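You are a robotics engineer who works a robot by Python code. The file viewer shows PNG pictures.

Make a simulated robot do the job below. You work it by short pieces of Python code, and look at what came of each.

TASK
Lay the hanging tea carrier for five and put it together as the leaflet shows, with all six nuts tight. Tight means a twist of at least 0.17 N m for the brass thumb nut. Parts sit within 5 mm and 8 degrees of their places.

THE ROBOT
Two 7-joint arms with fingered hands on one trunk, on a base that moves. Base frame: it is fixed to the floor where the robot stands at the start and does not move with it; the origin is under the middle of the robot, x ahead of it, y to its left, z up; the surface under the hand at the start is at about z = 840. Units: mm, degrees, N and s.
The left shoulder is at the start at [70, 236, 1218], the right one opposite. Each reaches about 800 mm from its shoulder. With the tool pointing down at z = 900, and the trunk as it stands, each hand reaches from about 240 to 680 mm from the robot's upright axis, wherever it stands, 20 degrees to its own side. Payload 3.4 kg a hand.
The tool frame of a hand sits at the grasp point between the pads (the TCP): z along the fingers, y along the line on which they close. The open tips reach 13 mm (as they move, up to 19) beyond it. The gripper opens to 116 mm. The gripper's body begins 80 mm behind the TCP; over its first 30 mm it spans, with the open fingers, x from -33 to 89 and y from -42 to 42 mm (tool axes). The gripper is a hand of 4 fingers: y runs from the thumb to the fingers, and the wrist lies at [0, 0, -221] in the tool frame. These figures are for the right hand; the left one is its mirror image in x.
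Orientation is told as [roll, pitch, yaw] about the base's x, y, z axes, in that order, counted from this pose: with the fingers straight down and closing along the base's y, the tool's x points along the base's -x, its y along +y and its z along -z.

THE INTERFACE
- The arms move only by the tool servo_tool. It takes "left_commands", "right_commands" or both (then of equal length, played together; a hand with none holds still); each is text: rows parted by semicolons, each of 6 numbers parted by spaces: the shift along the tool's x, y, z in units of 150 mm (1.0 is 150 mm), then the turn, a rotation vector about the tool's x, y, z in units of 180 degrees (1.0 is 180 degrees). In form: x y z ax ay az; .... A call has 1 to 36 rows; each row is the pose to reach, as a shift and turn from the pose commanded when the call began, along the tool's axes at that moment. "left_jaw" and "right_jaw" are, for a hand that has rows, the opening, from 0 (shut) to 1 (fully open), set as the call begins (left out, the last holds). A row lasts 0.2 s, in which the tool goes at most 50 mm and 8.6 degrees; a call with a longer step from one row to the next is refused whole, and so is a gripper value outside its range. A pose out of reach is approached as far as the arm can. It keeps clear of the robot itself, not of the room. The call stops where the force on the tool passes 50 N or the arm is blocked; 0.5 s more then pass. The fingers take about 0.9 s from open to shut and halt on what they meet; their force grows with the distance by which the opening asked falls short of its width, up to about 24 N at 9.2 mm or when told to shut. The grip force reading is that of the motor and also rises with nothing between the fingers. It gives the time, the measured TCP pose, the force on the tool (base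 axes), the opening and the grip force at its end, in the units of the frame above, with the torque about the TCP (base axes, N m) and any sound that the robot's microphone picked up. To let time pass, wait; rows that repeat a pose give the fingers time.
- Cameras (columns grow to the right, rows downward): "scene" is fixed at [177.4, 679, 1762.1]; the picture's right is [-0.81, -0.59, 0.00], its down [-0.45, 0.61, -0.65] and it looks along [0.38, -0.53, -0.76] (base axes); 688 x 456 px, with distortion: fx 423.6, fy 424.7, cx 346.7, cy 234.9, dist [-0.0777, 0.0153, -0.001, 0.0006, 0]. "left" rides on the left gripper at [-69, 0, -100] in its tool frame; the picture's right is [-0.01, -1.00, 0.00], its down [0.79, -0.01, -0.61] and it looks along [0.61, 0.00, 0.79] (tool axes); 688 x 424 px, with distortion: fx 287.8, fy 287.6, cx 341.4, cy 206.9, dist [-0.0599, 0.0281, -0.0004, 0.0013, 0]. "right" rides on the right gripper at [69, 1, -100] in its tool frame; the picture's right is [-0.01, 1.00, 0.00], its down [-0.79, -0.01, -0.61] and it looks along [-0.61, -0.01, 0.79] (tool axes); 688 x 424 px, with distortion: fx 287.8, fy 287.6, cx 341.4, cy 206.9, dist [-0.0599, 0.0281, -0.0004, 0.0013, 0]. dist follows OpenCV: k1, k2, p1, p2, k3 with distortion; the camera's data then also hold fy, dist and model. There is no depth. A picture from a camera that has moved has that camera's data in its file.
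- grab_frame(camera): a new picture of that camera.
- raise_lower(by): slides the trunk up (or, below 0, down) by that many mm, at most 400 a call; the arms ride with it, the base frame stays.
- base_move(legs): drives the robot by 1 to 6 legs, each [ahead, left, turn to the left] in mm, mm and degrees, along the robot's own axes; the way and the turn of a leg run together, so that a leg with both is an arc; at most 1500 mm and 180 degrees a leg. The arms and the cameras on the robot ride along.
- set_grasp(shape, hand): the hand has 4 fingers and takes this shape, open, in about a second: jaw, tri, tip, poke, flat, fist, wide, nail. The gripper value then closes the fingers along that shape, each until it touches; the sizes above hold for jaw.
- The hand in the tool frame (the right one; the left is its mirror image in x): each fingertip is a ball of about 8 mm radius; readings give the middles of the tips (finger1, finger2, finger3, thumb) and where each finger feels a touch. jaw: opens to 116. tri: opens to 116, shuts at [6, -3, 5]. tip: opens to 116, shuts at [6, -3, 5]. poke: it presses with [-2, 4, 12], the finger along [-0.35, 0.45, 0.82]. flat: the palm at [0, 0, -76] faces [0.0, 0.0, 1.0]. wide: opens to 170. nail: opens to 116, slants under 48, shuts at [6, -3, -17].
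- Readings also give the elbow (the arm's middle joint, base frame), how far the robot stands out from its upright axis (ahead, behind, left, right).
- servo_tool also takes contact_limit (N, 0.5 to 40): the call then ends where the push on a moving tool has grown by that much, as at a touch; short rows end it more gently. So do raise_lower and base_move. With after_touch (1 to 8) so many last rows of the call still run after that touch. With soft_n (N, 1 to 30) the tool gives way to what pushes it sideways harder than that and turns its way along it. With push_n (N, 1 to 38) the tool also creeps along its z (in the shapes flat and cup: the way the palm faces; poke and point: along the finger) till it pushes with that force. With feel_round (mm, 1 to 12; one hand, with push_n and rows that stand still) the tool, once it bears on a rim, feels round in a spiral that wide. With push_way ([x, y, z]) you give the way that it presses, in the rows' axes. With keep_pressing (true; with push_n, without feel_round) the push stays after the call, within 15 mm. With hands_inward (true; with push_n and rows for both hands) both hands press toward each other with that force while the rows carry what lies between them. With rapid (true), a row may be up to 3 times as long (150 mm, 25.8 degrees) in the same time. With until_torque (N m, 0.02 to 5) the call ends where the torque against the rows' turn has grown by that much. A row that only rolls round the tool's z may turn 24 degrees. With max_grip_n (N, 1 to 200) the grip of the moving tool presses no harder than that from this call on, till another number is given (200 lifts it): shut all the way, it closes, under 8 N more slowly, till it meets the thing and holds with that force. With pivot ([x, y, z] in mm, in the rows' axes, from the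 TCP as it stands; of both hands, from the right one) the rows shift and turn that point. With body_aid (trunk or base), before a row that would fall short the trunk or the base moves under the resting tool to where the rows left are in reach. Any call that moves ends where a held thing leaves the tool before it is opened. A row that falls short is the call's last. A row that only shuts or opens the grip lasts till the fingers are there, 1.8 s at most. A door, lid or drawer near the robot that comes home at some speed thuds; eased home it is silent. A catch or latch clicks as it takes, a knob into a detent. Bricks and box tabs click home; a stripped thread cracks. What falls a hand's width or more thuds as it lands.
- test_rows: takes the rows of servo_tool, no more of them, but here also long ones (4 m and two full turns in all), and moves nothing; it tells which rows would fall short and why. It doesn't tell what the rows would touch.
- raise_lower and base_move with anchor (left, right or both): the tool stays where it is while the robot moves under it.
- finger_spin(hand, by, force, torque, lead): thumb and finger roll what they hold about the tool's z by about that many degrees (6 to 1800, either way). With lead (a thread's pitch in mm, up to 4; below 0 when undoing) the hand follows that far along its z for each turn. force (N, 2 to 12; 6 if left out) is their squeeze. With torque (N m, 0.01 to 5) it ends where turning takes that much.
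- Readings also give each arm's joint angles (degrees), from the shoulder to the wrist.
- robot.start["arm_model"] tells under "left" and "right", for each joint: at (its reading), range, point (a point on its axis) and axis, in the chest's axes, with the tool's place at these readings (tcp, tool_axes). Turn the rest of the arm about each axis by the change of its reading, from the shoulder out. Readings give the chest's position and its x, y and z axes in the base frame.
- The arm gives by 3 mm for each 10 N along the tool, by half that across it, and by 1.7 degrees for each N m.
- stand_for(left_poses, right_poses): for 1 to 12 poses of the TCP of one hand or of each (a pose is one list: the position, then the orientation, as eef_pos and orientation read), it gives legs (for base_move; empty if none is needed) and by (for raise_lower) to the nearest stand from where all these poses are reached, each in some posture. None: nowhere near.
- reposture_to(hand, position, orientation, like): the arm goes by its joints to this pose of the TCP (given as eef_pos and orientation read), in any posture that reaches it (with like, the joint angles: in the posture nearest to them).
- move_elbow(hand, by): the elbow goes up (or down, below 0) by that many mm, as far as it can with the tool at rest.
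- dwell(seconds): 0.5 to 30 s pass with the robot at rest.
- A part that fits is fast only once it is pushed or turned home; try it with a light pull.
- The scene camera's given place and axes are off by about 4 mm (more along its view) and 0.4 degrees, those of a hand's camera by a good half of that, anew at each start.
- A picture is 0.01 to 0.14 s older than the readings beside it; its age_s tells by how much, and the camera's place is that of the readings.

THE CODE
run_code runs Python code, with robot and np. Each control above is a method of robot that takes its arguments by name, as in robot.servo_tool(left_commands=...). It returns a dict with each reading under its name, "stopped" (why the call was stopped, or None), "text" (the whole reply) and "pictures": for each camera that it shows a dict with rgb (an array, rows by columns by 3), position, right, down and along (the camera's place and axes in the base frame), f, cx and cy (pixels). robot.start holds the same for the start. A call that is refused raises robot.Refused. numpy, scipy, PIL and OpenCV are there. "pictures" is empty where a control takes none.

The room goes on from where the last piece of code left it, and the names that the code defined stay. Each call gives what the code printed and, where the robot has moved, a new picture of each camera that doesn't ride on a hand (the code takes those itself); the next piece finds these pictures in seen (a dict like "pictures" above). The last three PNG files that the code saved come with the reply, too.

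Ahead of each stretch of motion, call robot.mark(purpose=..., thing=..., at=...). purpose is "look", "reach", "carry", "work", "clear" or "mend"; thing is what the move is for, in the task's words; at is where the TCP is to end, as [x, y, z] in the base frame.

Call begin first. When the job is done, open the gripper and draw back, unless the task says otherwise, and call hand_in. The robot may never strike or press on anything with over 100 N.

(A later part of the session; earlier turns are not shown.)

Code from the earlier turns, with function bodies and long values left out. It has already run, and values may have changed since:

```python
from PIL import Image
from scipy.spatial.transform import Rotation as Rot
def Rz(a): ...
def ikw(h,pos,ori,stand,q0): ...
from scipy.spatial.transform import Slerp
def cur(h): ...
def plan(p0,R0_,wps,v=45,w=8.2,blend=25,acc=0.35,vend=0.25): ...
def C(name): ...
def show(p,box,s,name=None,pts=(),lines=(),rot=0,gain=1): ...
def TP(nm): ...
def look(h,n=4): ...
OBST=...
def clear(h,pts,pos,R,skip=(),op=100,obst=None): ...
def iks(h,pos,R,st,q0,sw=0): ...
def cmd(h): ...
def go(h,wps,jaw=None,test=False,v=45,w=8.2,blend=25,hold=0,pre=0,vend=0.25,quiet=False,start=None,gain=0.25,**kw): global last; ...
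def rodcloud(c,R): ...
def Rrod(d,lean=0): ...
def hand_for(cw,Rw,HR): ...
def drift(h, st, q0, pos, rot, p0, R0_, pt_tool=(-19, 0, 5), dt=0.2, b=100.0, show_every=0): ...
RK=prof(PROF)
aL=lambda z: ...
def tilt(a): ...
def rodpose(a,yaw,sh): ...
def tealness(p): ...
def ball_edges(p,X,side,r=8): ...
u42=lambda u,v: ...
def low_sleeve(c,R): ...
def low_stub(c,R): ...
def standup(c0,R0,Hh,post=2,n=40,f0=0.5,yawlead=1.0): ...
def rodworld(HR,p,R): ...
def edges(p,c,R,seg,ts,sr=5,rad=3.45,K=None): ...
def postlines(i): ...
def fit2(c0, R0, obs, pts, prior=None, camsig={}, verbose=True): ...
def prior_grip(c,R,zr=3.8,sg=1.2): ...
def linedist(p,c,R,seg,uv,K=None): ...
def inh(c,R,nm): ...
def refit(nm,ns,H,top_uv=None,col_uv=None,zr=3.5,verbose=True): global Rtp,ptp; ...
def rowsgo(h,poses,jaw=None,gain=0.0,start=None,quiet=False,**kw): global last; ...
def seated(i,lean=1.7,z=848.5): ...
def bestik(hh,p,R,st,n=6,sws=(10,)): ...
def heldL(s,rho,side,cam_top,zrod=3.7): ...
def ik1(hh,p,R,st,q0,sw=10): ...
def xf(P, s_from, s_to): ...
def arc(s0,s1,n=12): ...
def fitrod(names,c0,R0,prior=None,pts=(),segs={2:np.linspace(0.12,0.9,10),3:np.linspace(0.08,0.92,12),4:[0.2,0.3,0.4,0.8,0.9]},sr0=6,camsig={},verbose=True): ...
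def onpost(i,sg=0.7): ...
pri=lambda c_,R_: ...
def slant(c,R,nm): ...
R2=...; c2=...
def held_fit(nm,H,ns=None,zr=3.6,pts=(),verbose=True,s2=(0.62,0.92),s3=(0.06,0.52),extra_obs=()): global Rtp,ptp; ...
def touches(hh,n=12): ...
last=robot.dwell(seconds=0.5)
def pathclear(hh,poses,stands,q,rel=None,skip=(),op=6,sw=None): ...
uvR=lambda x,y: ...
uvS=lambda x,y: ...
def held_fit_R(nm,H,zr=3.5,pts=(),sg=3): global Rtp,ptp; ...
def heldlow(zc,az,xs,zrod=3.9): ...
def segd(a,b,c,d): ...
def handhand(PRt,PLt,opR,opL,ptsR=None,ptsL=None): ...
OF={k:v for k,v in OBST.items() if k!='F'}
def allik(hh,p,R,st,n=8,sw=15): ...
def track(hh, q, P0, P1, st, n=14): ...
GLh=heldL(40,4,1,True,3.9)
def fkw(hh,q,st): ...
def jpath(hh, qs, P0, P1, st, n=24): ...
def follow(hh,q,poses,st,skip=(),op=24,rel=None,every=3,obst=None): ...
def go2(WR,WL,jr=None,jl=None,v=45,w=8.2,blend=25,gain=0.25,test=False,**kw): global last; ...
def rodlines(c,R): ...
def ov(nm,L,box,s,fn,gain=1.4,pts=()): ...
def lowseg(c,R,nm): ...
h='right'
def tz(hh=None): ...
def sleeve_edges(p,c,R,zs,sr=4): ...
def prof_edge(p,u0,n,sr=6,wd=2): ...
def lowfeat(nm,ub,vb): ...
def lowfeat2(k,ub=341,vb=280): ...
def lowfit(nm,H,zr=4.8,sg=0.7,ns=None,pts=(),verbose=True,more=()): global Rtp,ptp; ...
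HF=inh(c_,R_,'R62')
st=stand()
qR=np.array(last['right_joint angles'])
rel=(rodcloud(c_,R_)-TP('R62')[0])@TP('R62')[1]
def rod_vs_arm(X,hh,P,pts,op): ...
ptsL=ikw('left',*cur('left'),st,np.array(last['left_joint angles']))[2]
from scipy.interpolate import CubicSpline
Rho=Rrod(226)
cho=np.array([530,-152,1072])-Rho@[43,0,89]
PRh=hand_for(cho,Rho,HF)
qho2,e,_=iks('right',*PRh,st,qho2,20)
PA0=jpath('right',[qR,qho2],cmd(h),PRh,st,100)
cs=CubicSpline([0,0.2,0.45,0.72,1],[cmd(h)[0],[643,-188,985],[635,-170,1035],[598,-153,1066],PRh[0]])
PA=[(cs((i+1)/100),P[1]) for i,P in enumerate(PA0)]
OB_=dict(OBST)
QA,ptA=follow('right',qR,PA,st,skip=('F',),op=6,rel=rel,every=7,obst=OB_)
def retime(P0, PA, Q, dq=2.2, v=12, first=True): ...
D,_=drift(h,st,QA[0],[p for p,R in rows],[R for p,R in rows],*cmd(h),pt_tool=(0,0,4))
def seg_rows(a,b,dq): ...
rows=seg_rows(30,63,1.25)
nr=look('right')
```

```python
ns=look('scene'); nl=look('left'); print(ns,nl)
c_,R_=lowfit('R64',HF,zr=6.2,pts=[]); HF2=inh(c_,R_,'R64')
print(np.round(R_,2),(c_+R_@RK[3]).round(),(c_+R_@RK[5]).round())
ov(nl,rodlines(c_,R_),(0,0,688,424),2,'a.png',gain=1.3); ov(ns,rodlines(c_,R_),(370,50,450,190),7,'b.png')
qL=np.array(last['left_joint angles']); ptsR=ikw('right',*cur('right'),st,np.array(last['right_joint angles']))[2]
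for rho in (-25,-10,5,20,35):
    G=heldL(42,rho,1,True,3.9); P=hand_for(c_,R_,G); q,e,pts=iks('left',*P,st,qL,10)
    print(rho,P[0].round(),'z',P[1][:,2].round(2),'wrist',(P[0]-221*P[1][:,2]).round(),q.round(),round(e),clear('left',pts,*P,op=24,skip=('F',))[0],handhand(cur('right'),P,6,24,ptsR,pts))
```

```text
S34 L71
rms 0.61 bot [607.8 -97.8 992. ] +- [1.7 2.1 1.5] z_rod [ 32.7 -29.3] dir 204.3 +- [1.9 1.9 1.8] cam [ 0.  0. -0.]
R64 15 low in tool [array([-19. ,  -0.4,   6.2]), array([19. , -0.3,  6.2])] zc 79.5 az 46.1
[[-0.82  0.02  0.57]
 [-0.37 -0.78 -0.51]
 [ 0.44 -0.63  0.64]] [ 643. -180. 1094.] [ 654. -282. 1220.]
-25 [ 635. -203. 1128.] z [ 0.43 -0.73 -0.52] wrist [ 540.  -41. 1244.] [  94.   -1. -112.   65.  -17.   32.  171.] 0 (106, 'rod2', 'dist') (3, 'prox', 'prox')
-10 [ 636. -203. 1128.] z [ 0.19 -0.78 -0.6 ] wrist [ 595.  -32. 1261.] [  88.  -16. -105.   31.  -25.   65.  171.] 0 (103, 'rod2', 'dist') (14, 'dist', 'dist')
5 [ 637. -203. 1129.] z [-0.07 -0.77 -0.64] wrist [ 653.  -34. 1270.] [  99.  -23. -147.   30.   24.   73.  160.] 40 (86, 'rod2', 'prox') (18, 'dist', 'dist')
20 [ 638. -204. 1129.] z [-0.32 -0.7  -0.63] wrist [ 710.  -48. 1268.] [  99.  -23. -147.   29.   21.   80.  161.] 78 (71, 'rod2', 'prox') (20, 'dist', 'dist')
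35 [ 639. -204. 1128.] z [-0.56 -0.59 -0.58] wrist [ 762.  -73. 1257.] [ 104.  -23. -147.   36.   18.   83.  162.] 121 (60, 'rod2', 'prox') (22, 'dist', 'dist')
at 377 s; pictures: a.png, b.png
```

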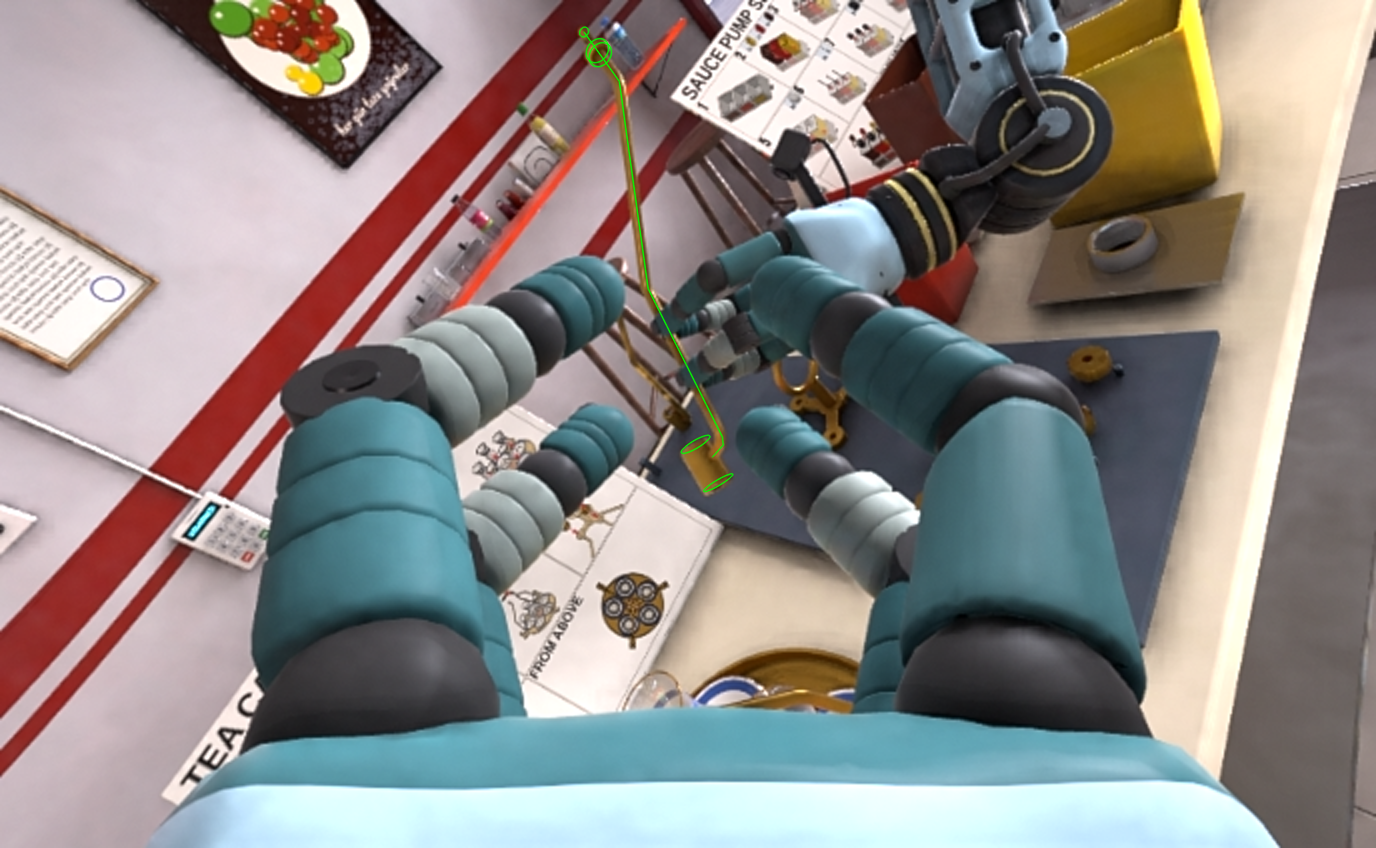

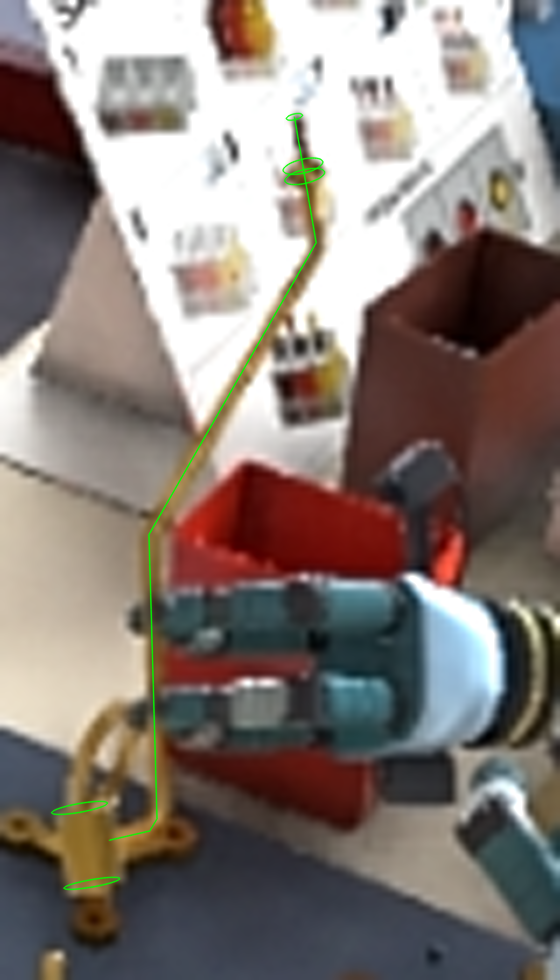

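```python
c_,R_=lowfit('R64',HF2,zr=6.2,more=[('L71',{2:[0.1,0.2,0.85,0.92],3:np.linspace(0.1,0.9,8),4:[0.25]}),('S34',{3:np.linspace(0.1,0.4,4)})]); HF2=inh(c_,R_,'R64')
rel=(rodcloud(c_,R_)-TP('R64')[0])@TP('R64')[1]
pc,Rc=cmd(h); qR=np.array(last['right_joint angles']); CAND={}
for roll,yaw,pit in [(-45,0,0),(-45,8,0),(-45,15,0),(-45,8,-6)]:
  for dp in [(-70,0,0),(-100,0,0),(-90,25,0),(-90,-20,-10)]:
    Rn=Rz(yaw)@Rot.from_rotvec(np.radians(pit)*np.array([0.94,-0.34,0])).as_matrix()@Rc@Rot.from_rotvec([0,0,np.radians(roll)]).as_matrix(); P1=(pc+dp,Rn)
    cw,Rw=rodworld(HF2,*P1); pos,rot=plan(pc,Rc,[P1],v=9,w=3.6); D,Q=drift(h,st,qR,pos,rot,pc,Rc,pt_tool=(0,0,4))
    PL=hand_for(cw,Rw,heldL(42,0,1,True,3.4)); q,e,pts=iks('left',*PL,st,qL,10); ptsR=ikw(h,*P1,st,Q[-1])[2]
    CAND[(roll,yaw,pit,dp)]=P1
    print((roll,yaw,pit,dp),len(pos),D[-1].round(2),'dq',abs(Q[-1]-Q[0]).round().astype(int),'z_rod',Rw[:,2].round(2),'dir',round(np.degrees(np.arctan2(Rw[1,0],Rw[0,0]))%360),'| L',PL[0].round(),q.round().astype(int),round(e),clear('left',pts,*PL,op=24,skip=('F',))[0][:2],clear(h,ptsR,*P1,op=6,skip=('F',))[0][:2])
```

```text
rms 0.69 bot [607.8 -97.9 991.9] +- [1.  0.7 0.4] z_rod [ 32.8 -29.3] dir 204.0 +- [0.5 0.8 1.5] cam [-0.3 -0.4 -0.3 -0.   0.   0.   0.6  0.1  0.1]
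R64 24 low in tool [array([-19. ,  -0.5,   6.3]), array([19. , -0.3,  6.3])] zc 79.6 az 46.5
(-45, 0, 0, (-70, 0, 0)) 15 [-0.05 -0.04  0.01] dq [ 3  5  4  7  0 10 55] z_rod [-0.   -0.15  0.99] dir 186 | L [ 512. -165. 1138.] [  82   17 -106   72   -1   61  118] 0 (11, 'P2') (72, 'yellow')
(-45, 0, 0, (-100, 0, 0)) 15 [-0.1  -0.07  0.02] dq [ 5  7  5  9  1 13 59] z_rod [-0.   -0.15  0.99] dir 186 | L [ 482. -165. 1138.] [  83   23 -107   82   -2   57  118] 0 (31, 'P2') (73, 'yellow')
(-45, 0, 0, (-90, 25, 0)) 15 [-0.06 -0.05  0.04] dq [ 4 11  3  6  3 12 59] z_rod [-0.   -0.15  0.99] dir 186 | L [ 492. -140. 1138.] [  82   23 -106   77   -2   62  118] 0 (24, 'P2') (87, 'yellow')
(-45, 0, 0, (-90, -20, -10)) 15 [-0.09 -0.05  0.  ] dq [ 6  4  6  8  4 13 55] z_rod [-0.   -0.15  0.99] dir 186 | L [ 492. -185. 1128.] [  82   19 -108   80   -1   56  116] 0 (22, 'P2') (55, 'yellow')
(-45, 8, 0, (-70, 0, 0)) 15 [-0.04 -0.01  0.02] dq [ 1  1  7  6  7  2 47] z_rod [ 0.02 -0.15  0.99] dir 194 | L [ 513. -169. 1138.] [  83   22 -107   83    2   48  117] 0 (32, 'P2') (61, 'yellow')
(-45, 8, 0, (-100, 0, 0)) 15 [-0.1  -0.03  0.02] dq [ 2  3  7  9  7  5 52] z_rod [ 0.02 -0.15  0.99] dir 194 | L [ 483. -169. 1138.] [  83   28 -108   92    2   45  115] 0 (56, 'P2') (62, 'yellow')
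(-45, 8, 0, (-90, 25, 0)) 15 [-0.06 -0.02  0.04] dq [ 1  6  5  6  3  4 52] z_rod [ 0.02 -0.15  0.99] dir 194 | L [ 493. -144. 1138.] [  83   28 -107   87    1   50  117] 0 (45, 'P2') (79, 'yellow')
(-45, 8, 0, (-90, -20, -10)) 15 [-0.09 -0.01  0.01] dq [ 2  0  9  7 10  5 48] z_rod [ 0.02 -0.15  0.99] dir 194 | L [ 493. -189. 1128.] [  82   23 -109   89    4   43  114] 0 (48, 'P2') (42, 'yellow')
(-45, 15, 0, (-70, 0, 0)) 15 [-0.01 -0.01  0.06] dq [ 4  2  9  5 13  4 40] z_rod [ 0.04 -0.15  0.99] dir 201 | L [ 515. -173. 1138.] [  83   25 -108   91    7   37  113] 0 (53, 'P2') (49, 'yellow')
(-45, 15, 0, (-100, 0, 0)) 15 [-0.07 -0.01  0.05] dq [ 1  1  9  8 13  1 45] z_rod [ 0.04 -0.15  0.99] dir 201 | L [ 485. -173. 1138.] [  84   31 -110   99    7   35  111] 0 (79, 'P2') (50, 'yellow')
(-45, 15, 0, (-90, 25, 0)) 15 [-0.05 -0.01  0.07] dq [ 2  3  7  5  9  2 45] z_rod [ 0.04 -0.15  0.99] dir 201 | L [ 495. -148. 1138.] [  83   31 -108   94    5   39  114] 0 (66, 'P2') (72, 'yellow')
(-45, 15, 0, (-90, -20, -10)) 15 [-0.05  0.    0.05] dq [ 1  3 10  6 16  0 41] z_rod [ 0.04 -0.15  0.99] dir 201 | L [ 495. -193. 1128.] [  83   26 -110   96   10   33  109] 0 (72, 'P2') (27, 'yellow')
(-45, 8, -6, (-70, 0, 0)) 16 [-0.04 -0.    0.02] dq [ 4  3  8 11  2  4 52] z_rod [ 0.04 -0.05  1.  ] dir 194 | L [ 515. -161. 1139.] [  81   21 -109   79   10   53  113] 0 (17, 'P2') (65, 'yellow')
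(-45, 8, -6, (-100, 0, 0)) 16 [-0.09 -0.02  0.02] dq [ 1  1  8 14  2  0 56] z_rod [ 0.04 -0.05  1.  ] dir 194 | L [ 485. -161. 1139.] [  81   27 -108   88    8   50  112] 0 (44, 'P2') (70, 'yellow')
(-45, 8, -6, (-90, 25, 0)) 16 [-0.05 -0.01  0.05] dq [ 2  3  6 11  2  1 56] z_rod [ 0.04 -0.05  1.  ] dir 194 | L [ 495. -136. 1139.] [  80   27 -107   83    6   55  114] 0 (35, 'P2') (89, 'yellow')
(-45, 8, -6, (-90, -20, -10)) 16 [-0.08 -0.    0.01] dq [ 1  4 10 12  6  0 52] z_rod [ 0.04 -0.05  1.  ] dir 194 | L [ 495. -181. 1129.] [  80   23 -110   85   10   49  110] 0 (35, 'P2') (46, 'yellow')
at 377 s; pictures: none, as the robot has not moved
```

```python
cF,RF=rodworld(HF2,*TP('R64')); OBST['F']=rodcloud(cF,RF)
for s_,rho in [(50,-20),(55,-30),(60,-40),(65,-50),(70,-60)]:
    P=hand_for(cF,RF,heldL(s_,rho,1,True,3.4)); pre=(P[0]-P[1][:,2]*35,P[1])
    pos,rot=plan(*cmd('left'),[pre,P],v=25,w=6,blend=10); Q,pt=follow('left',qL,list(zip(pos,rot)),st,every=0); e=ikw('left',*P,st,Q[-1])[1]
    print(s_,rho,P[0].round(),'z',P[1][:,2].round(2),'x',P[1][:,0].round(2),len(pos),Q[-1].round().astype(int),round(e),min(handhand(cur('right'),(pos[i],rot[i]),6,26,ptsR,pt[i]) for i in range(len(pos))),min(rod_vs_arm(OBST['F'],'left',(pos[i],rot[i]),pt[i],26) for i in range(len(pos))))
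ptsR=ikw('right',*cur('right'),st,qR)[2]
```

```text
50 -20 [ 635. -208. 1134.] z [ 0.35 -0.76 -0.55] x [ 0.14  0.62 -0.77] 14 [ 111  -19 -147   57   43   46  145] 0 (11, 'prox', 'prox') (7, 'dist')
55 -30 [ 634. -212. 1138.] z [ 0.5  -0.71 -0.49] x [ 0.14  0.62 -0.77] 14 [ 114  -12 -140   72   54   30  129] 0 (6, 'prox', 'prox') (7, 'dist')
60 -40 [ 632. -215. 1141.] z [ 0.64 -0.65 -0.41] x [ 0.14  0.62 -0.77] 14 [ 107   -2 -127   83   72   12   98] 0 (4, 'prox', 'prox') (7, 'dist')
65 -50 [ 631. -219. 1145.] z [ 0.76 -0.56 -0.32] x [ 0.14  0.62 -0.77] 13 [ 58   8 -74  90  50 -28  62] 0 (7, 'prox', 'prox') (7, 'dist')
70 -60 [ 630. -222. 1148.] z [ 0.86 -0.46 -0.22] x [ 0.14  0.62 -0.77] 14 [ 36   1 -59  94  27 -34  58] 0 (10, 'prox', 'prox') (7, 'dist')
at 377 s; pictures: none, as the robot has not moved
```

```python
pc,Rc=cmd(h)
def rollpose(t): return (pc+np.array([-92,10,0])*t,Rz(16*t)@Rot.from_rotvec(np.radians(-5*t)*np.array([0.94,-0.34,0])).as_matrix()@Rc@Rot.from_rotvec([0,0,np.radians(-45*t)]).as_matrix())
GLh=heldL(42,2,1,True,3.4)
cE,RE=rodworld(HF2,*rollpose(1)); PLh=hand_for(cE,RE,GLh); preL=(PLh[0]-PLh[1][:,2]*48,PLh[1]); print(RE[:,2].round(2),preL[0].round(),preL[1][:,2].round(2))
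P=go2([rollpose(1/3)],[preL],test=True,v=16,w=3.2); QL,ptL=follow('left',qL,list(zip(*P['left'])),st,every=4,skip=('F',))
for t in (0.33,0.66,0.85,1):
    Pt=rollpose(t); ptsR=ikw(h,*Pt,st,qR)[2]; print(t,rod_vs_arm(Pt[0]+rel@Pt[1].T,'left',preL,ptL[-1],30),handhand(Pt,preL,6,30,ptsR,ptL[-1]))
r=go2([rollpose(1/3)],[preL],jl=30,v=16,w=3.2,gain=0); tz('right')
nr=look('right'); print(nr); lowfeat2('R64'); lowfeat2(nr)
Image.fromarray(np.hstack([show(C(k),(280,0,420,310),3,None,gain=1.3) for k in ('R63','R64',nr)])).save('a.png')
```

```text
[ 0.05 -0.06  1.  ] [ 477. -111. 1144.] [ 0.34 -0.93 -0.1 ]
10 every row is in reach
left fingertips at the last pose, as now bent (base frame): [[483.0, -118.0, 1171.0], [505.0, -107.0, 1143.0], [476.0, -114.0, 1116.0], [454.0, -126.0, 1145.0]]
right fingertips at the last pose, as now bent (base frame): [[598.0, -161.0, 1072.0], [587.0, -146.0, 1039.0], [574.
0 [ 414.  -66. 1159.] [  98.   60. -130.  125.   45.   29.   72.] e 0 sw 18 (131, 'P2', 'prox') 
4 [ 445.  -88. 1151.] [ 101.   44. -132.  111.   39.   39.   84.] e 0 sw 26 (113, 'P2', 'prox') 
8 [ 475. -110. 1144.] [ 100.   29. -132.   95.   35.   51.   94.] e 0 sw 32 (71, 'P2', 'back') 
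9 [ 477. -111. 1144.] [ 100.   28. -132.   94.   34.   52.   94.] e 0 sw 33 (68, 'P2', 'back') 
0.33 (103, 'dist') (67, 'prox', 'dist')
0.66 (62, 'dist') (50, 'prox', 'dist')
0.85 (45, 'dist') (45, 'dist', 'dist')
1 (37, 'dist') (39, 'dist', 'dist')
t 380.6 stopped None base [104.6, -296.6, 35.0] chest z 1320.1
left [479.0, -112.5, 1147.1] [81.6, -48.2, -153.7] F [0.6, -0.6, 0.4] T [-0.01, -0.01, 0.03] w 30.1 g 0.1 q [97.6, 29.4, -127.6, 93.8, 29.7, 50.2, 97.7]
right [585.7, -154.6, 1059.1] [-111.7, 59.4, 127.9] F [0.3, 0.0, -2.0] T [-0.01, 0.01, -0.01] w 3.0 g 14.8 q [61.9, 58.2, -122.8, 113.9, -77.7, -73.1, -103.2]
  err right [ 2.55 -0.43  0.28]
  err left [ 1.96 -1.12  3.42]
right touch z at -x [5.8, 6.0] at +x [6.3, 5.3] mean 5.85 w 3.0 g 14.8
R65
R64 bend v 278.4 u 341.6 knee v 75.3 u 335.3
R65 bend v 278.35 u 341.8 knee v 67.6 u 330.6
at 381 s; pictures: scene, a.png
```

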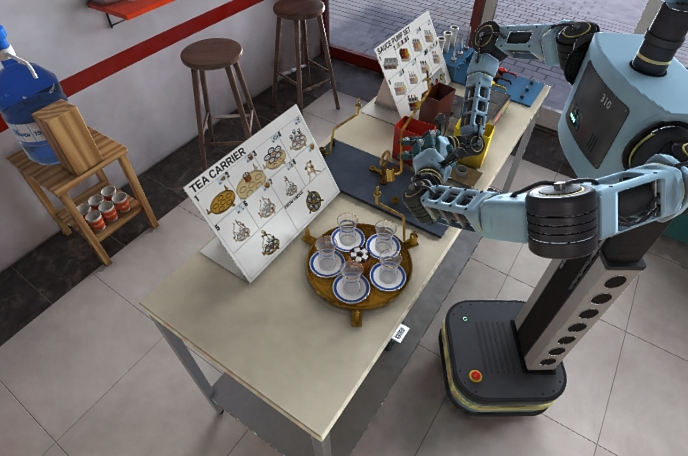

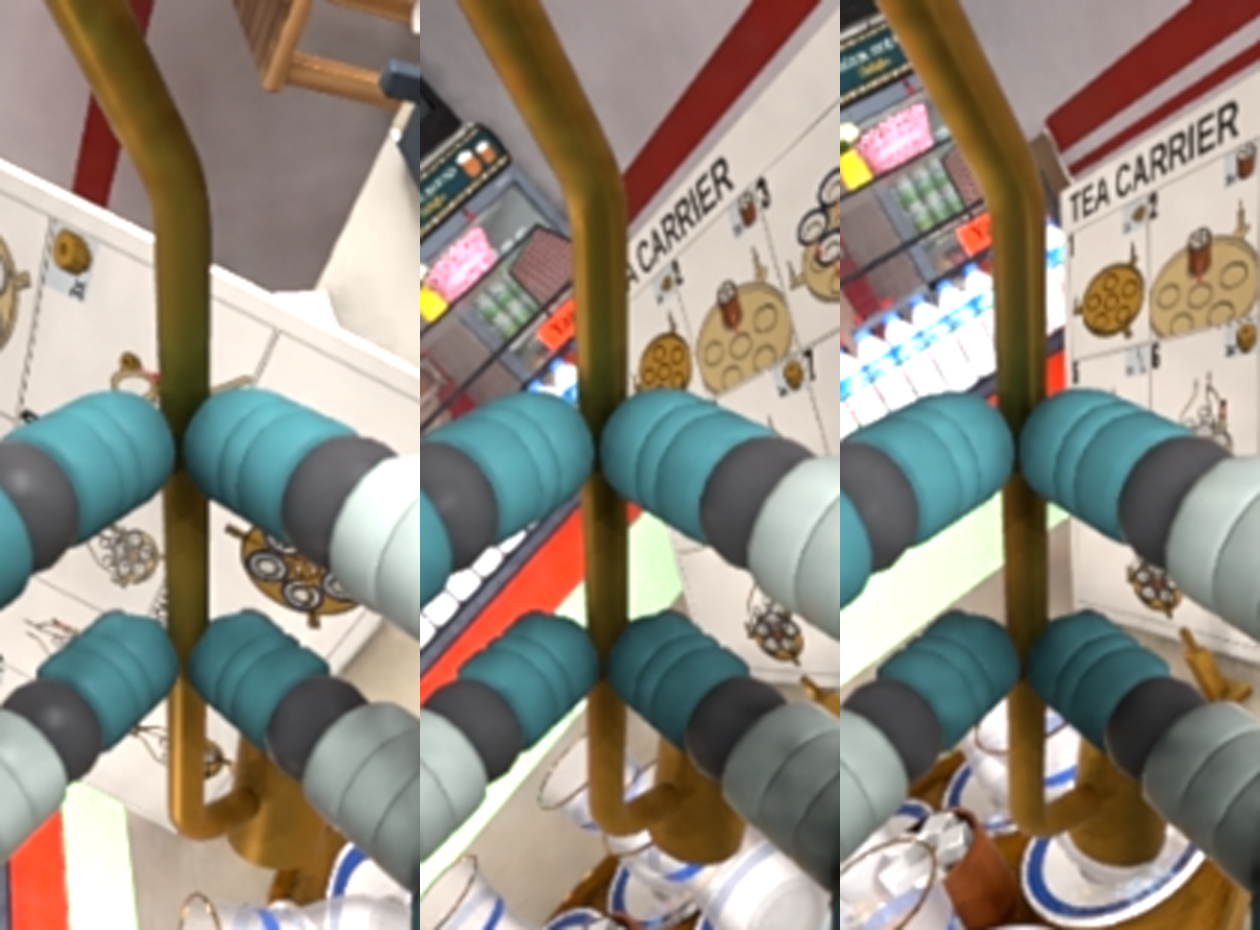

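```python
r=go(h,[rollpose(0.5),rollpose(0.68)],v=12,w=3.6,gain=0,blend=0); tz('right')
nr=look('right'); print(nr); lowfeat2(nr)
Image.fromarray(np.hstack([show(C(k),(280,0,420,310),3,None,gain=1.3) for k in ('R64','R65',nr)])).save('a.png')
```

```text
t 382.5 stopped None base [104.6, -296.6, 35.0] chest z 1320.1
right [551.6, -151.4, 1059.5] [-127.1, 74.0, 116.4] F [1.1, -0.7, -0.9] T [-0.01, 0.0, 0.03] w 3.0 g 15.5 q [62.5, 59.4, -125.0, 117.4, -81.4, -70.2, -119.3]
  err [ 0.35 -0.7   0.68]
right touch z at -x [6.4, 5.7] at +x [6.2, 6.4] mean 6.18 w 3.0 g 15.5
R66
R66 bend v 286.55 u 341.8 knee v 68.0 u 330.2
at 382 s; pictures: scene, a.png
```

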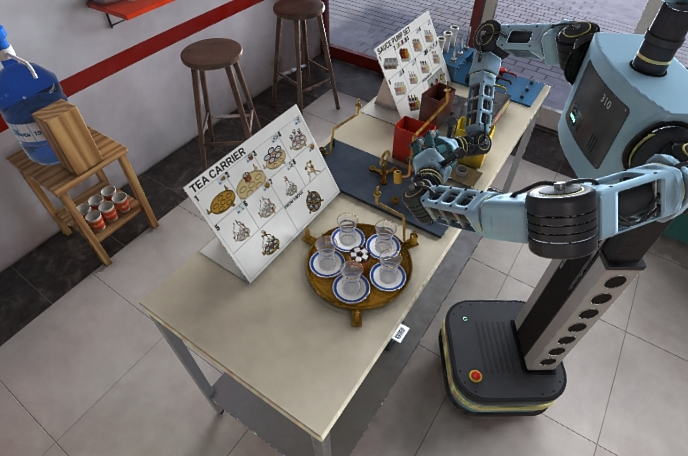

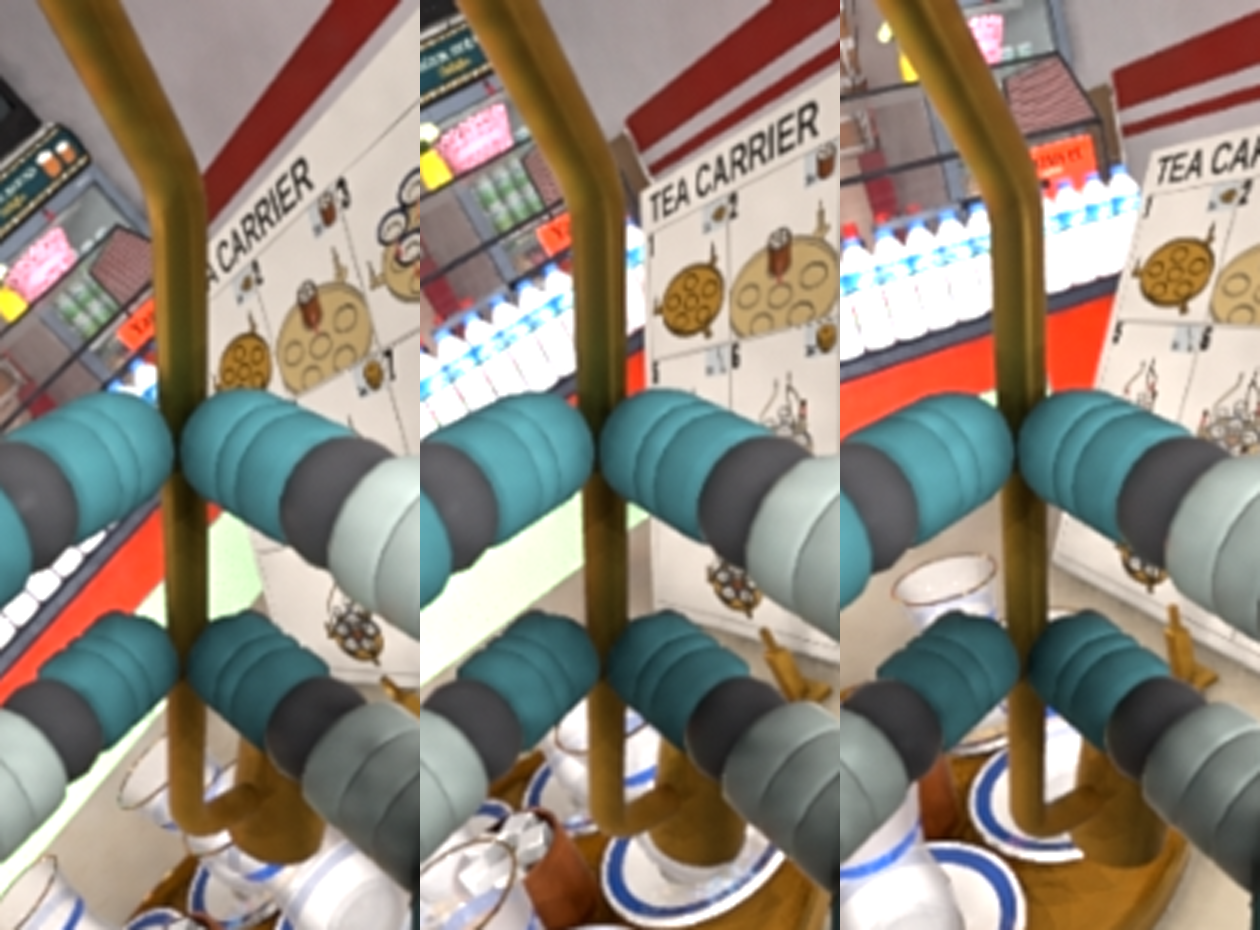

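```python
nl=look('left'); ns=look('scene'); print(nl,ns)
cF,RF=lowfit('R66',HF2,zr=6.7,more=[(nl,{2:[0.1,0.16,0.88,0.93],3:np.linspace(0.08,0.92,12),4:[0.2,0.3,0.8]}),(ns,{3:np.linspace(0.4,0.9,5)})]); HF3=inh(cF,RF,'R66')
print(RF.round(2)); slant(cF,RF,nl)
c0_,R0__=lowfit('R66',HF2,zr=6.7); slant(c0_,R0__,nl)
ov(nl,rodlines(cF,RF),(0,0,688,424),2,'a.png',gain=1.3)
qL=np.array(last['left_joint angles']); ptsR=ikw('right',*cur('right'),st,np.array(last['right_joint angles']))[2]; OBST['F']=rodcloud(cF,RF)
for s_,rho in [(42,-8),(42,-3),(42,3)]:
    P=hand_for(cF,RF,heldL(s_,rho,1,True,3.2)); pre=(P[0]-P[1][:,2]*28,P[1])
    pos,rot=plan(*cmd('left'),[pre,P],v=20,w=5,blend=8); Q,pt=follow('left',qL,list(zip(pos,rot)),st,every=0); e=ikw('left',*P,st,Q[-1])[1]
    print(s_,rho,P[0].round(),'z',P[1][:,2].round(2),len(pos),Q[-1].round().astype(int),round(e),min(handhand(cur('right'),(pos[i],rot[i]),6,26,ptsR,pt[i]) for i in range(len(pos))),min(rod_vs_arm(OBST['F'],'left',(pos[i],rot[i]),pt[i],26) for i in range(len(pos))),clear('left',pt[-1],*P,op=24,skip=('F',))[0])
```

```text
L72 S35
rms 1.13 bot [ 571.4 -117.3  978.3] +- [0.6 0.8 0.5] z_rod [ 15.  -11.1] dir 199.3 +- [0.2 0.4 2.1] cam [-0.4 -0.2 -0.9 -0.   0.   0.   0.6  0.   0.2]
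R66 33 low in tool [array([-19. ,  -0.4,   6.6]), array([19. , -0.4,  7.1])] zc 79.6 az 46.8
[[-0.93  0.27  0.26]
 [-0.32 -0.93 -0.19]
 [ 0.19 -0.26  0.95]]
slant in tool [array([-19. ,  39.6,  83.8]), array([19. , 33.5, 79.5])] s 65.7
rms 1.65 bot [ 571.4 -115.6  978.2] +- [1.1 2.8 1.4] z_rod [ 14.8 -11.5] dir 201.0 +- [1.5 1.3 3.2] cam [-0.  0.  0.]
R66 15 low in tool [array([-19. ,  -0.4,   6.7]), array([19. , -0.2,  6.7])] zc 80.3 az 45.1
slant in tool [array([-19. ,  38.1,  86.5]), array([19. , 32.4, 81.2])] s 66.1
42 -8 [ 542. -169. 1143.] z [ 0.39 -0.9  -0.19] 7 [  98   16 -126   86   35   40  109] 0 (14, 'dist', 'dist') (7, 'dist') (47, 'P2', 'wrist')
42 -3 [ 543. -169. 1143.] z [ 0.31 -0.92 -0.24] 7 [ 101   12 -129   82   33   46  115] 0 (15, 'dist', 'dist') (7, 'dist') (43, 'P2', 'wrist')
42 3 [ 543. -169. 1143.] z [ 0.22 -0.93 -0.29] 7 [ 103    8 -131   76   29   52  120] 0 (16, 'dist', 'dist') (7, 'dist') (44, 'P2', 'wrist')
at 382 s; pictures: a.png
```

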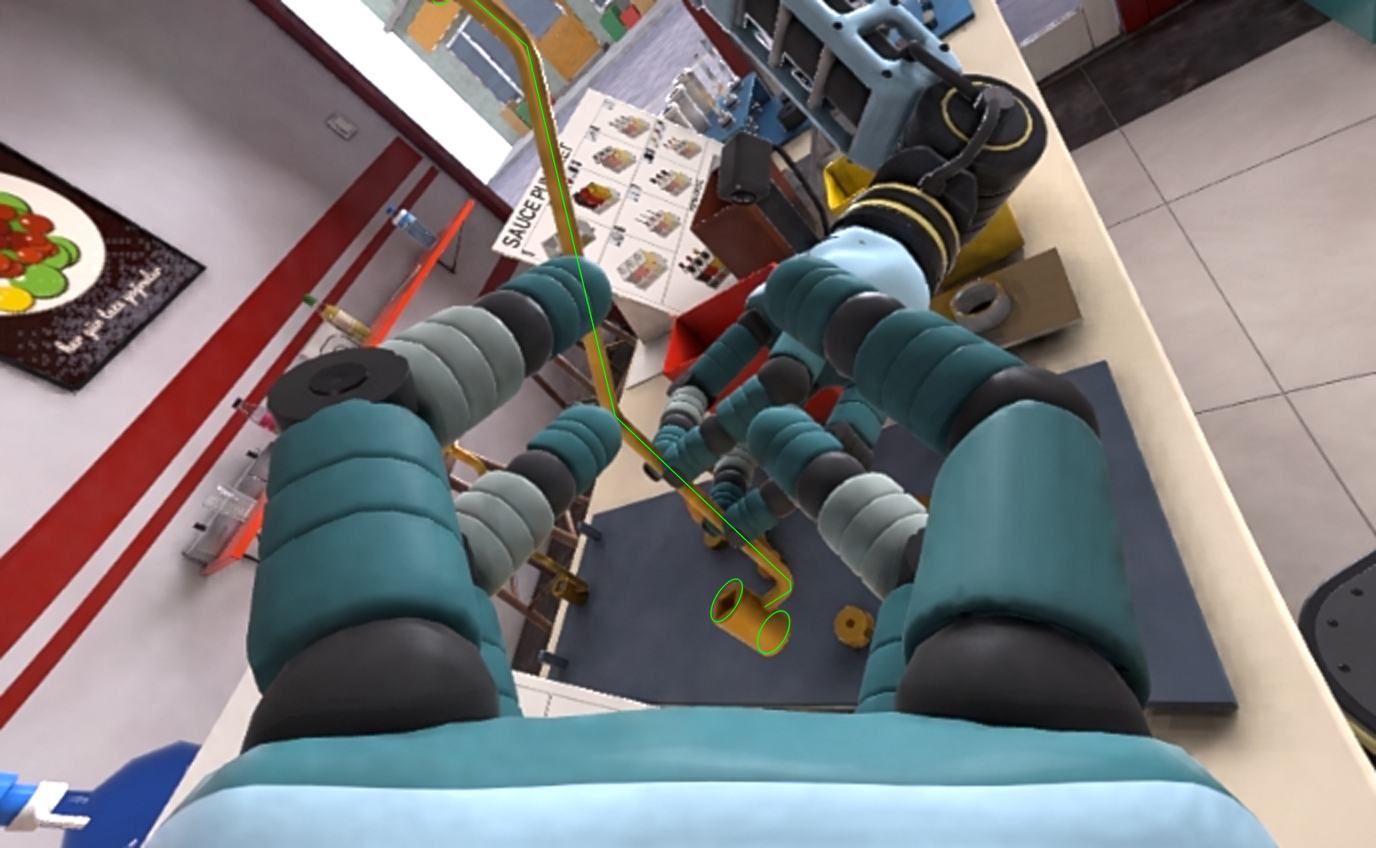

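```python
print(fit2.r.fun.round(1))
a=ov('L72',[],(345,275,410,340),11,None,gain=1.3); b=ov('L72',rodlines(cF,RF),(210,0,320,130),5.5,None,gain=1.3)
Image.fromarray(np.hstack([a,b])).save('a.png')
ov('S35',rodlines(cF,RF),(385,70,445,195),8,'b.png',gain=1.2); ov('R66',rodlines(cF,RF),(280,0,420,310),3,'c.png',gain=1.3)
```

```text
[-0.7 -0.5 -0.1  0.3  1.1  0.9  7.6 -1.  -2.  -0.2 -1.2  1.1  1.5  0.1 -1.  -0.   0.   0.  -0.   0.   0.  -0.  -0.   0.  -0.   0.1]
at 382 s; pictures: a.png, b.png, c.png
```

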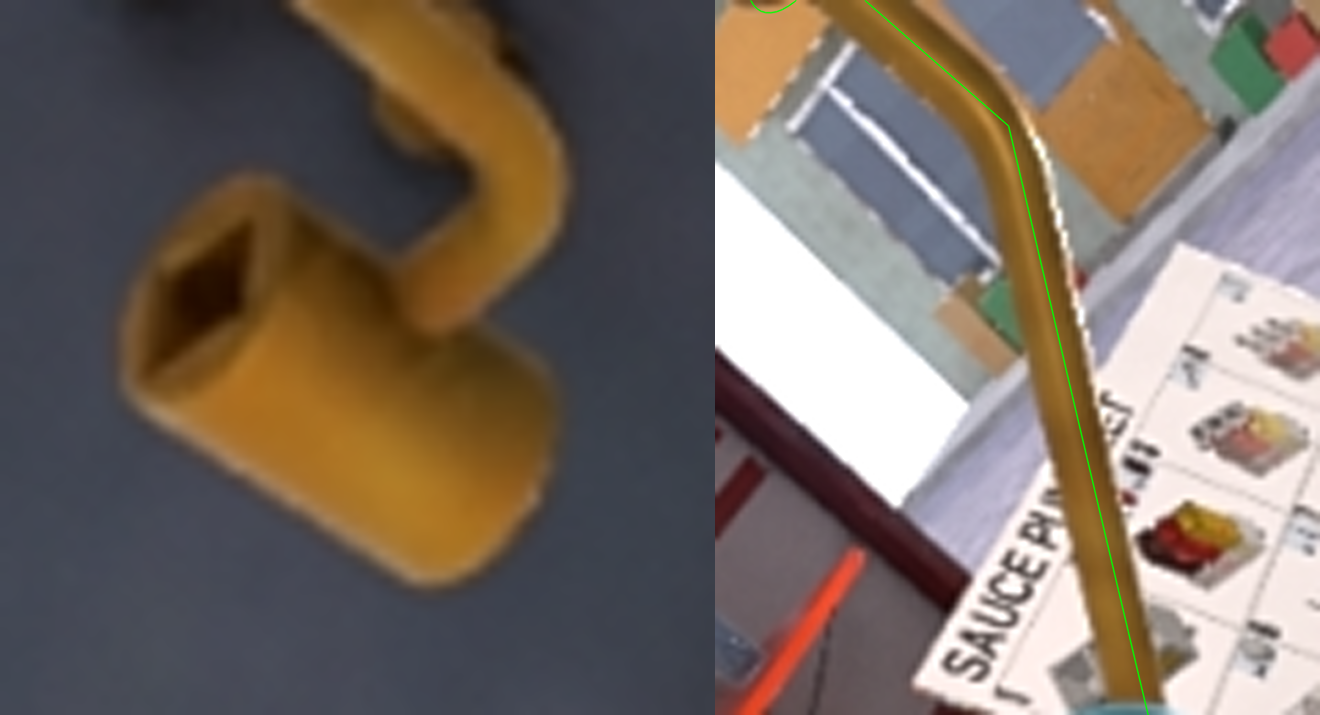

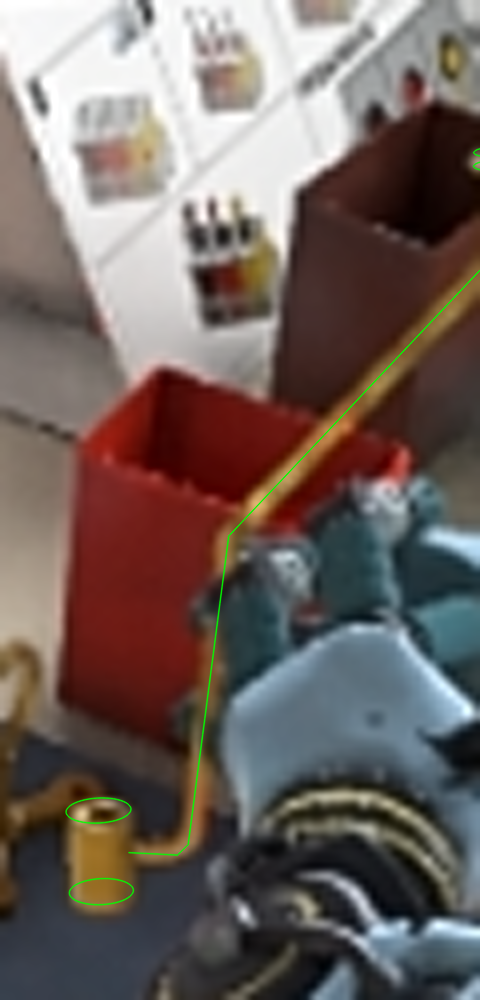

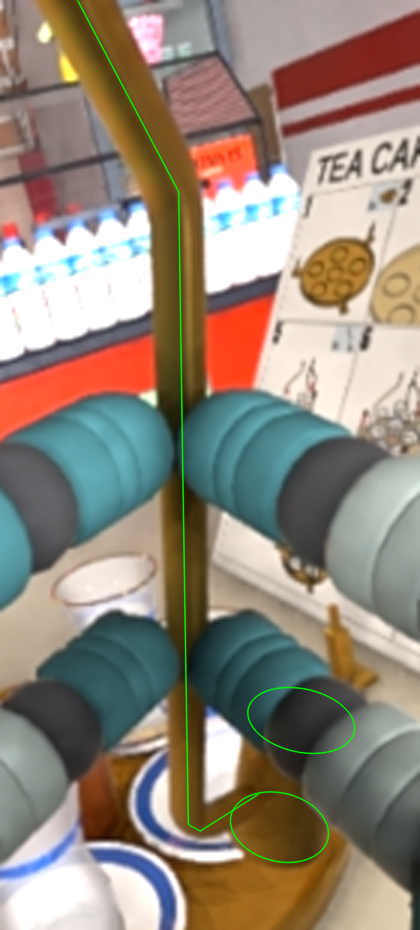

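```python
ptsL72=[('L72','top',np.array([363.2,300.9]),0.5),('L72','bot',np.array([387.7,317.6]),0.7)]
cF,RF=lowfit('R66',HF3,zr=6.7,pts=ptsL72,more=[('L72',{2:[0.08,0.88,0.93],3:np.r_[0.04,0.1,0.16,np.linspace(0.52,0.92,8)],4:[0.15,0.25,0.35]}),('S35',{3:np.linspace(0.3,0.9,6)})]); slant(cF,RF,'L72')
h='left'; GLh=heldL(42,-4,1,True,3.2)
P=hand_for(cF,RF,GLh); g=(P[0]-P[1][:,2]*1.5,P[1]); pre=(P[0]-P[1][:,2]*28,P[1])
r=go(h,[pre,g],v=16,w=4,blend=8,gain=0); tz('right')
nl=look('left'); nr=look('right'); print(nl,nr); slant(cF,RF,nl)
a=ov(nl,rodlines(cF,RF),(230,0,470,370),3,None,gain=1.3); b=ov(nr,rodlines(cF,RF),(230,0,470,370),3,None,gain=1.3); Image.fromarray(np.hstack([a,b])).save('a.png')
```

```text
rms 0.82 bot [ 570.8 -116.8  978. ] +- [0.5 0.7 0.3] z_rod [ 15.1 -10.5] dir 201.1 +- [0.2 0.3 1.4] cam [ 0.3 -0.9 -0.9 -0.   0.   0.   0.9  0.   0.3]
R66 35 low in tool [array([-19. ,  -0.5,   6.5]), array([19. , -0.5,  7.2])] zc 79.9 az 45.0
slant in tool [array([-19. ,  39.8,  84.8]), array([19. , 33.7, 79.9])] s 66.1
t 384.6 stopped None base [104.6, -296.6, 35.0] chest z 1320.1
left [544.1, -169.5, 1143.1] [66.4, -55.3, -138.6] F [0.3, -0.9, -0.9] T [-0.02, -0.01, 0.0] w 30.1 g 0.2 q [100.0, 13.5, -126.5, 84.4, 33.2, 41.4, 113.1]
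  err [ 1.77 -1.47  0.38]
right touch z at -x [6.2, 6.4] at +x [5.7, 6.4] mean 6.18 w 3.0 g 15.0
L73 R67
slant in tool [array([-19. ,  -1.4,   3.2]), array([19. , -1.5,  3.3])] s 42.2
at 385 s; pictures: scene, a.png
```

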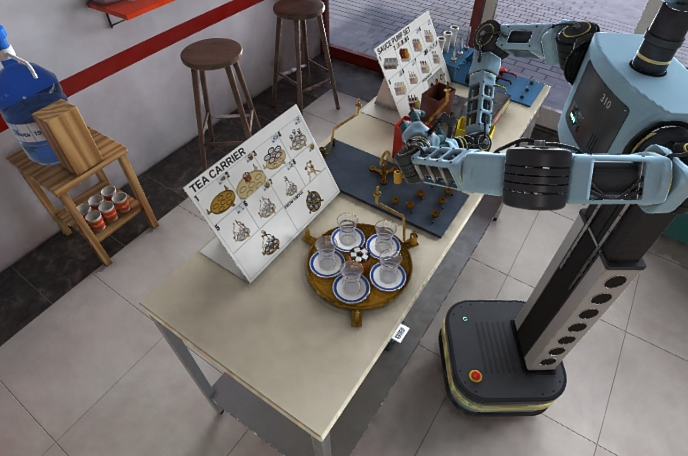

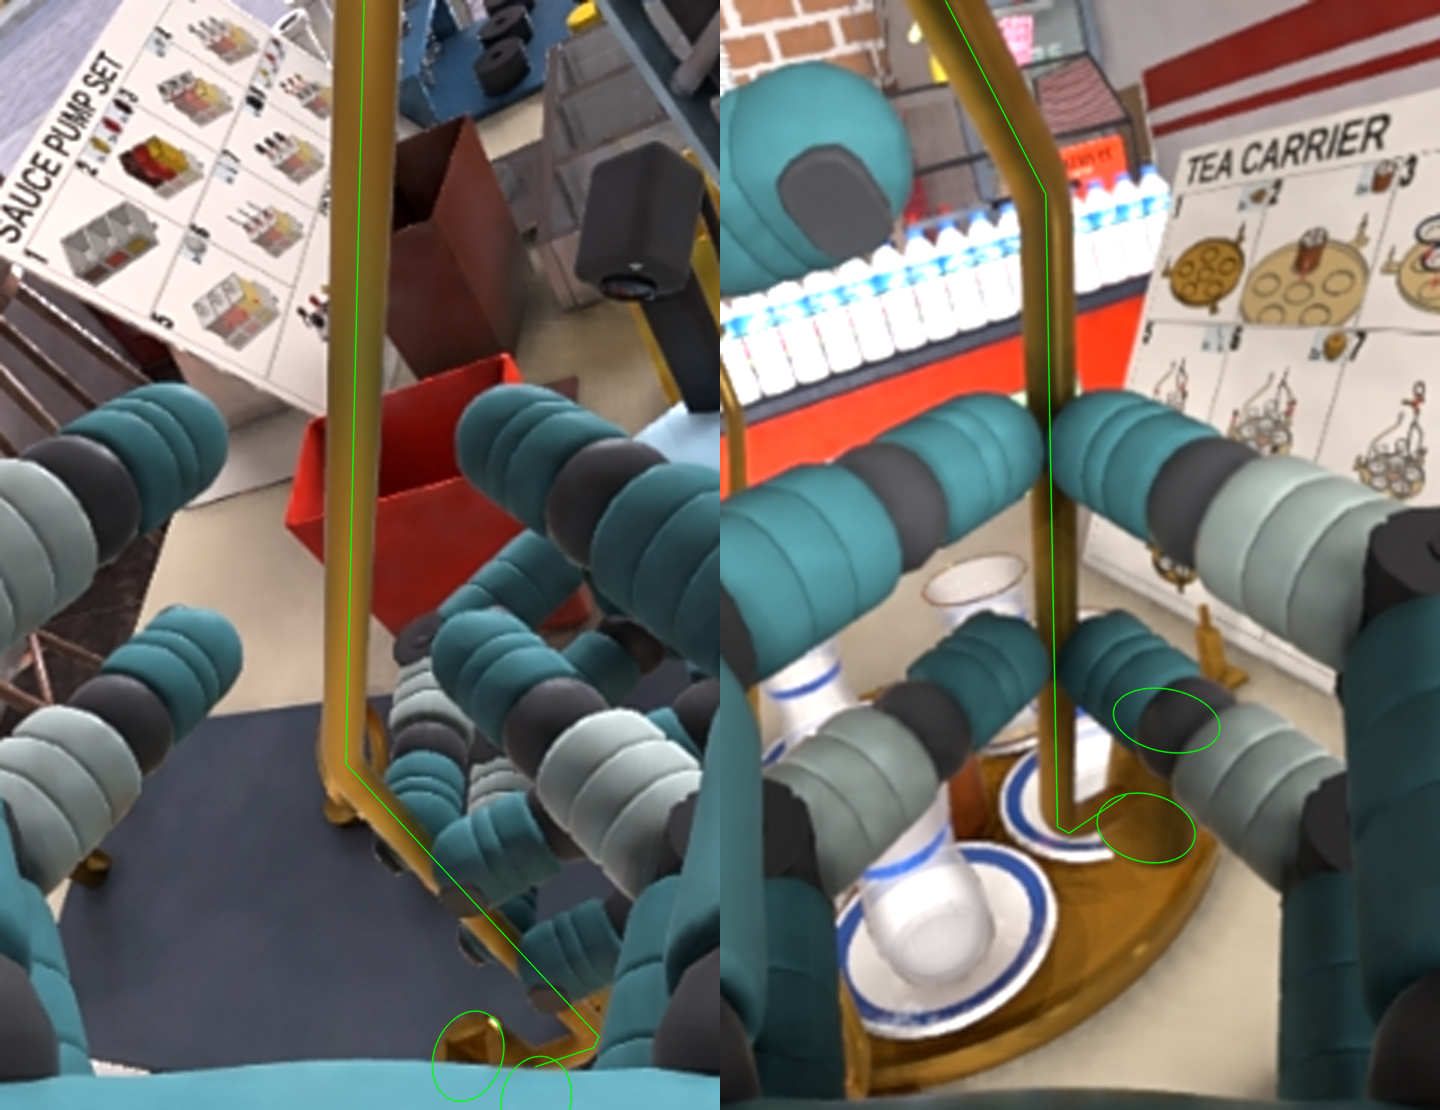

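```python
cG,RG=lowfit('R67',inh(cF,RF,'R66'),zr=6.8,pts=ptsL72,more=[('L72',{2:[0.08,0.88,0.93],3:np.r_[0.04,0.1,0.16,np.linspace(0.52,0.92,8)],4:[0.15,0.25,0.35]}),('L73',{2:[0.5,0.55,0.86,0.9,0.94],3:np.linspace(0.06,0.8,14)})]); slant(cG,RG,'L73'); print(fit2.r.fun.round(1))
E=edges(C('L73'),cG,RG,3,np.linspace(0.06,0.8,16),sr=3); print([round(e[4],3) for e in E],np.median([e[4] for e in E]))
E=edges(C('L63'),c2,R2,3,np.linspace(0.06,0.9,16),sr=3); print([round(e[4],3) for e in E],np.median([e[4] for e in E]))
ov('L73',rodlines(cG,RG),(300,200,450,370),6,'a.png',gain=1.4); print(last['left_fingertips'])
```

```text
rms 0.89 bot [ 571.7 -116.3  978.2] +- [0.4 0.6 0.3] z_rod [ 15.  -10.9] dir 200.2 +- [0.2 0.3 1.3] cam [ 0.3 -0.6 -0.8  0.  -0.4  0.1 -0.   0.   0. ]
R67 47 low in tool [array([-19. ,  -0.4,   7.4]), array([19. , -0.5,  7.9])] zc 79.9 az 46.0
slant in tool [array([-19. ,  -1.3,   2.8]), array([19. , -1.2,  3.1])] s 42.3
[-1.1 -0.8 -0.1 -0.1  0.2  1.7  1.6  0.2 -0.2 -0.2 -1.3  2.  -0.   0.3 -0.3  1.9  0.  -0.9 -1.  -0.4 -0.9 -0.1 -0.3 -0.  -0.1 -0.  -0.5  0.8  0.8
  0.5 -0.3 -0.2 -1.1  0.3 -1.5  0.1 -0.5 -0.5 -0.3 -0.7 -0.4 -0.   0.4  0.5  0.9  1.1  0.5 -2.5  0.1 -3.1 -1.1  0.5 -1.3 -1.7  0.  -0.7  0.3 -0.1
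  0.   0.   0.9  1.5 -0.   0.   0.  -0.   0.  -0. ]
[np.float64(1.064), np.float64(1.059), np.float64(1.003), np.float64(1.003), np.float64(1.008), np.float64(1.031), np.float64(1.058), np.float64(1.051), np.float64(1.061), np.float64(1.056), np.float64(1.001), np.float64(1.006), np.float64(1.04), np.float64(1.005), np.float64(1.013), np.float64(0.995)] 1.0221451795506094
[np.float64(1.046), np.float64(0.985), np.float64(0.977), np.float64(0.985), np.float64(1.087), np.float64(0.979), np.float64(0.998), np.float64(1.043), np.float64(1.084), np.float64(0.989), np.float64(1.013), np.float64(0.968), np.float64(0.968), np.float64(0.984), np.float64(0.986), np.float64(0.952)] 0.9856160063075425
[[-18.8, 23.0, 5.2], [19.2, 23.1, 5.3], [19.3, -23.4, 5.8], [-19.3, -22.9, 4.5]]
at 385 s; pictures: a.png
```

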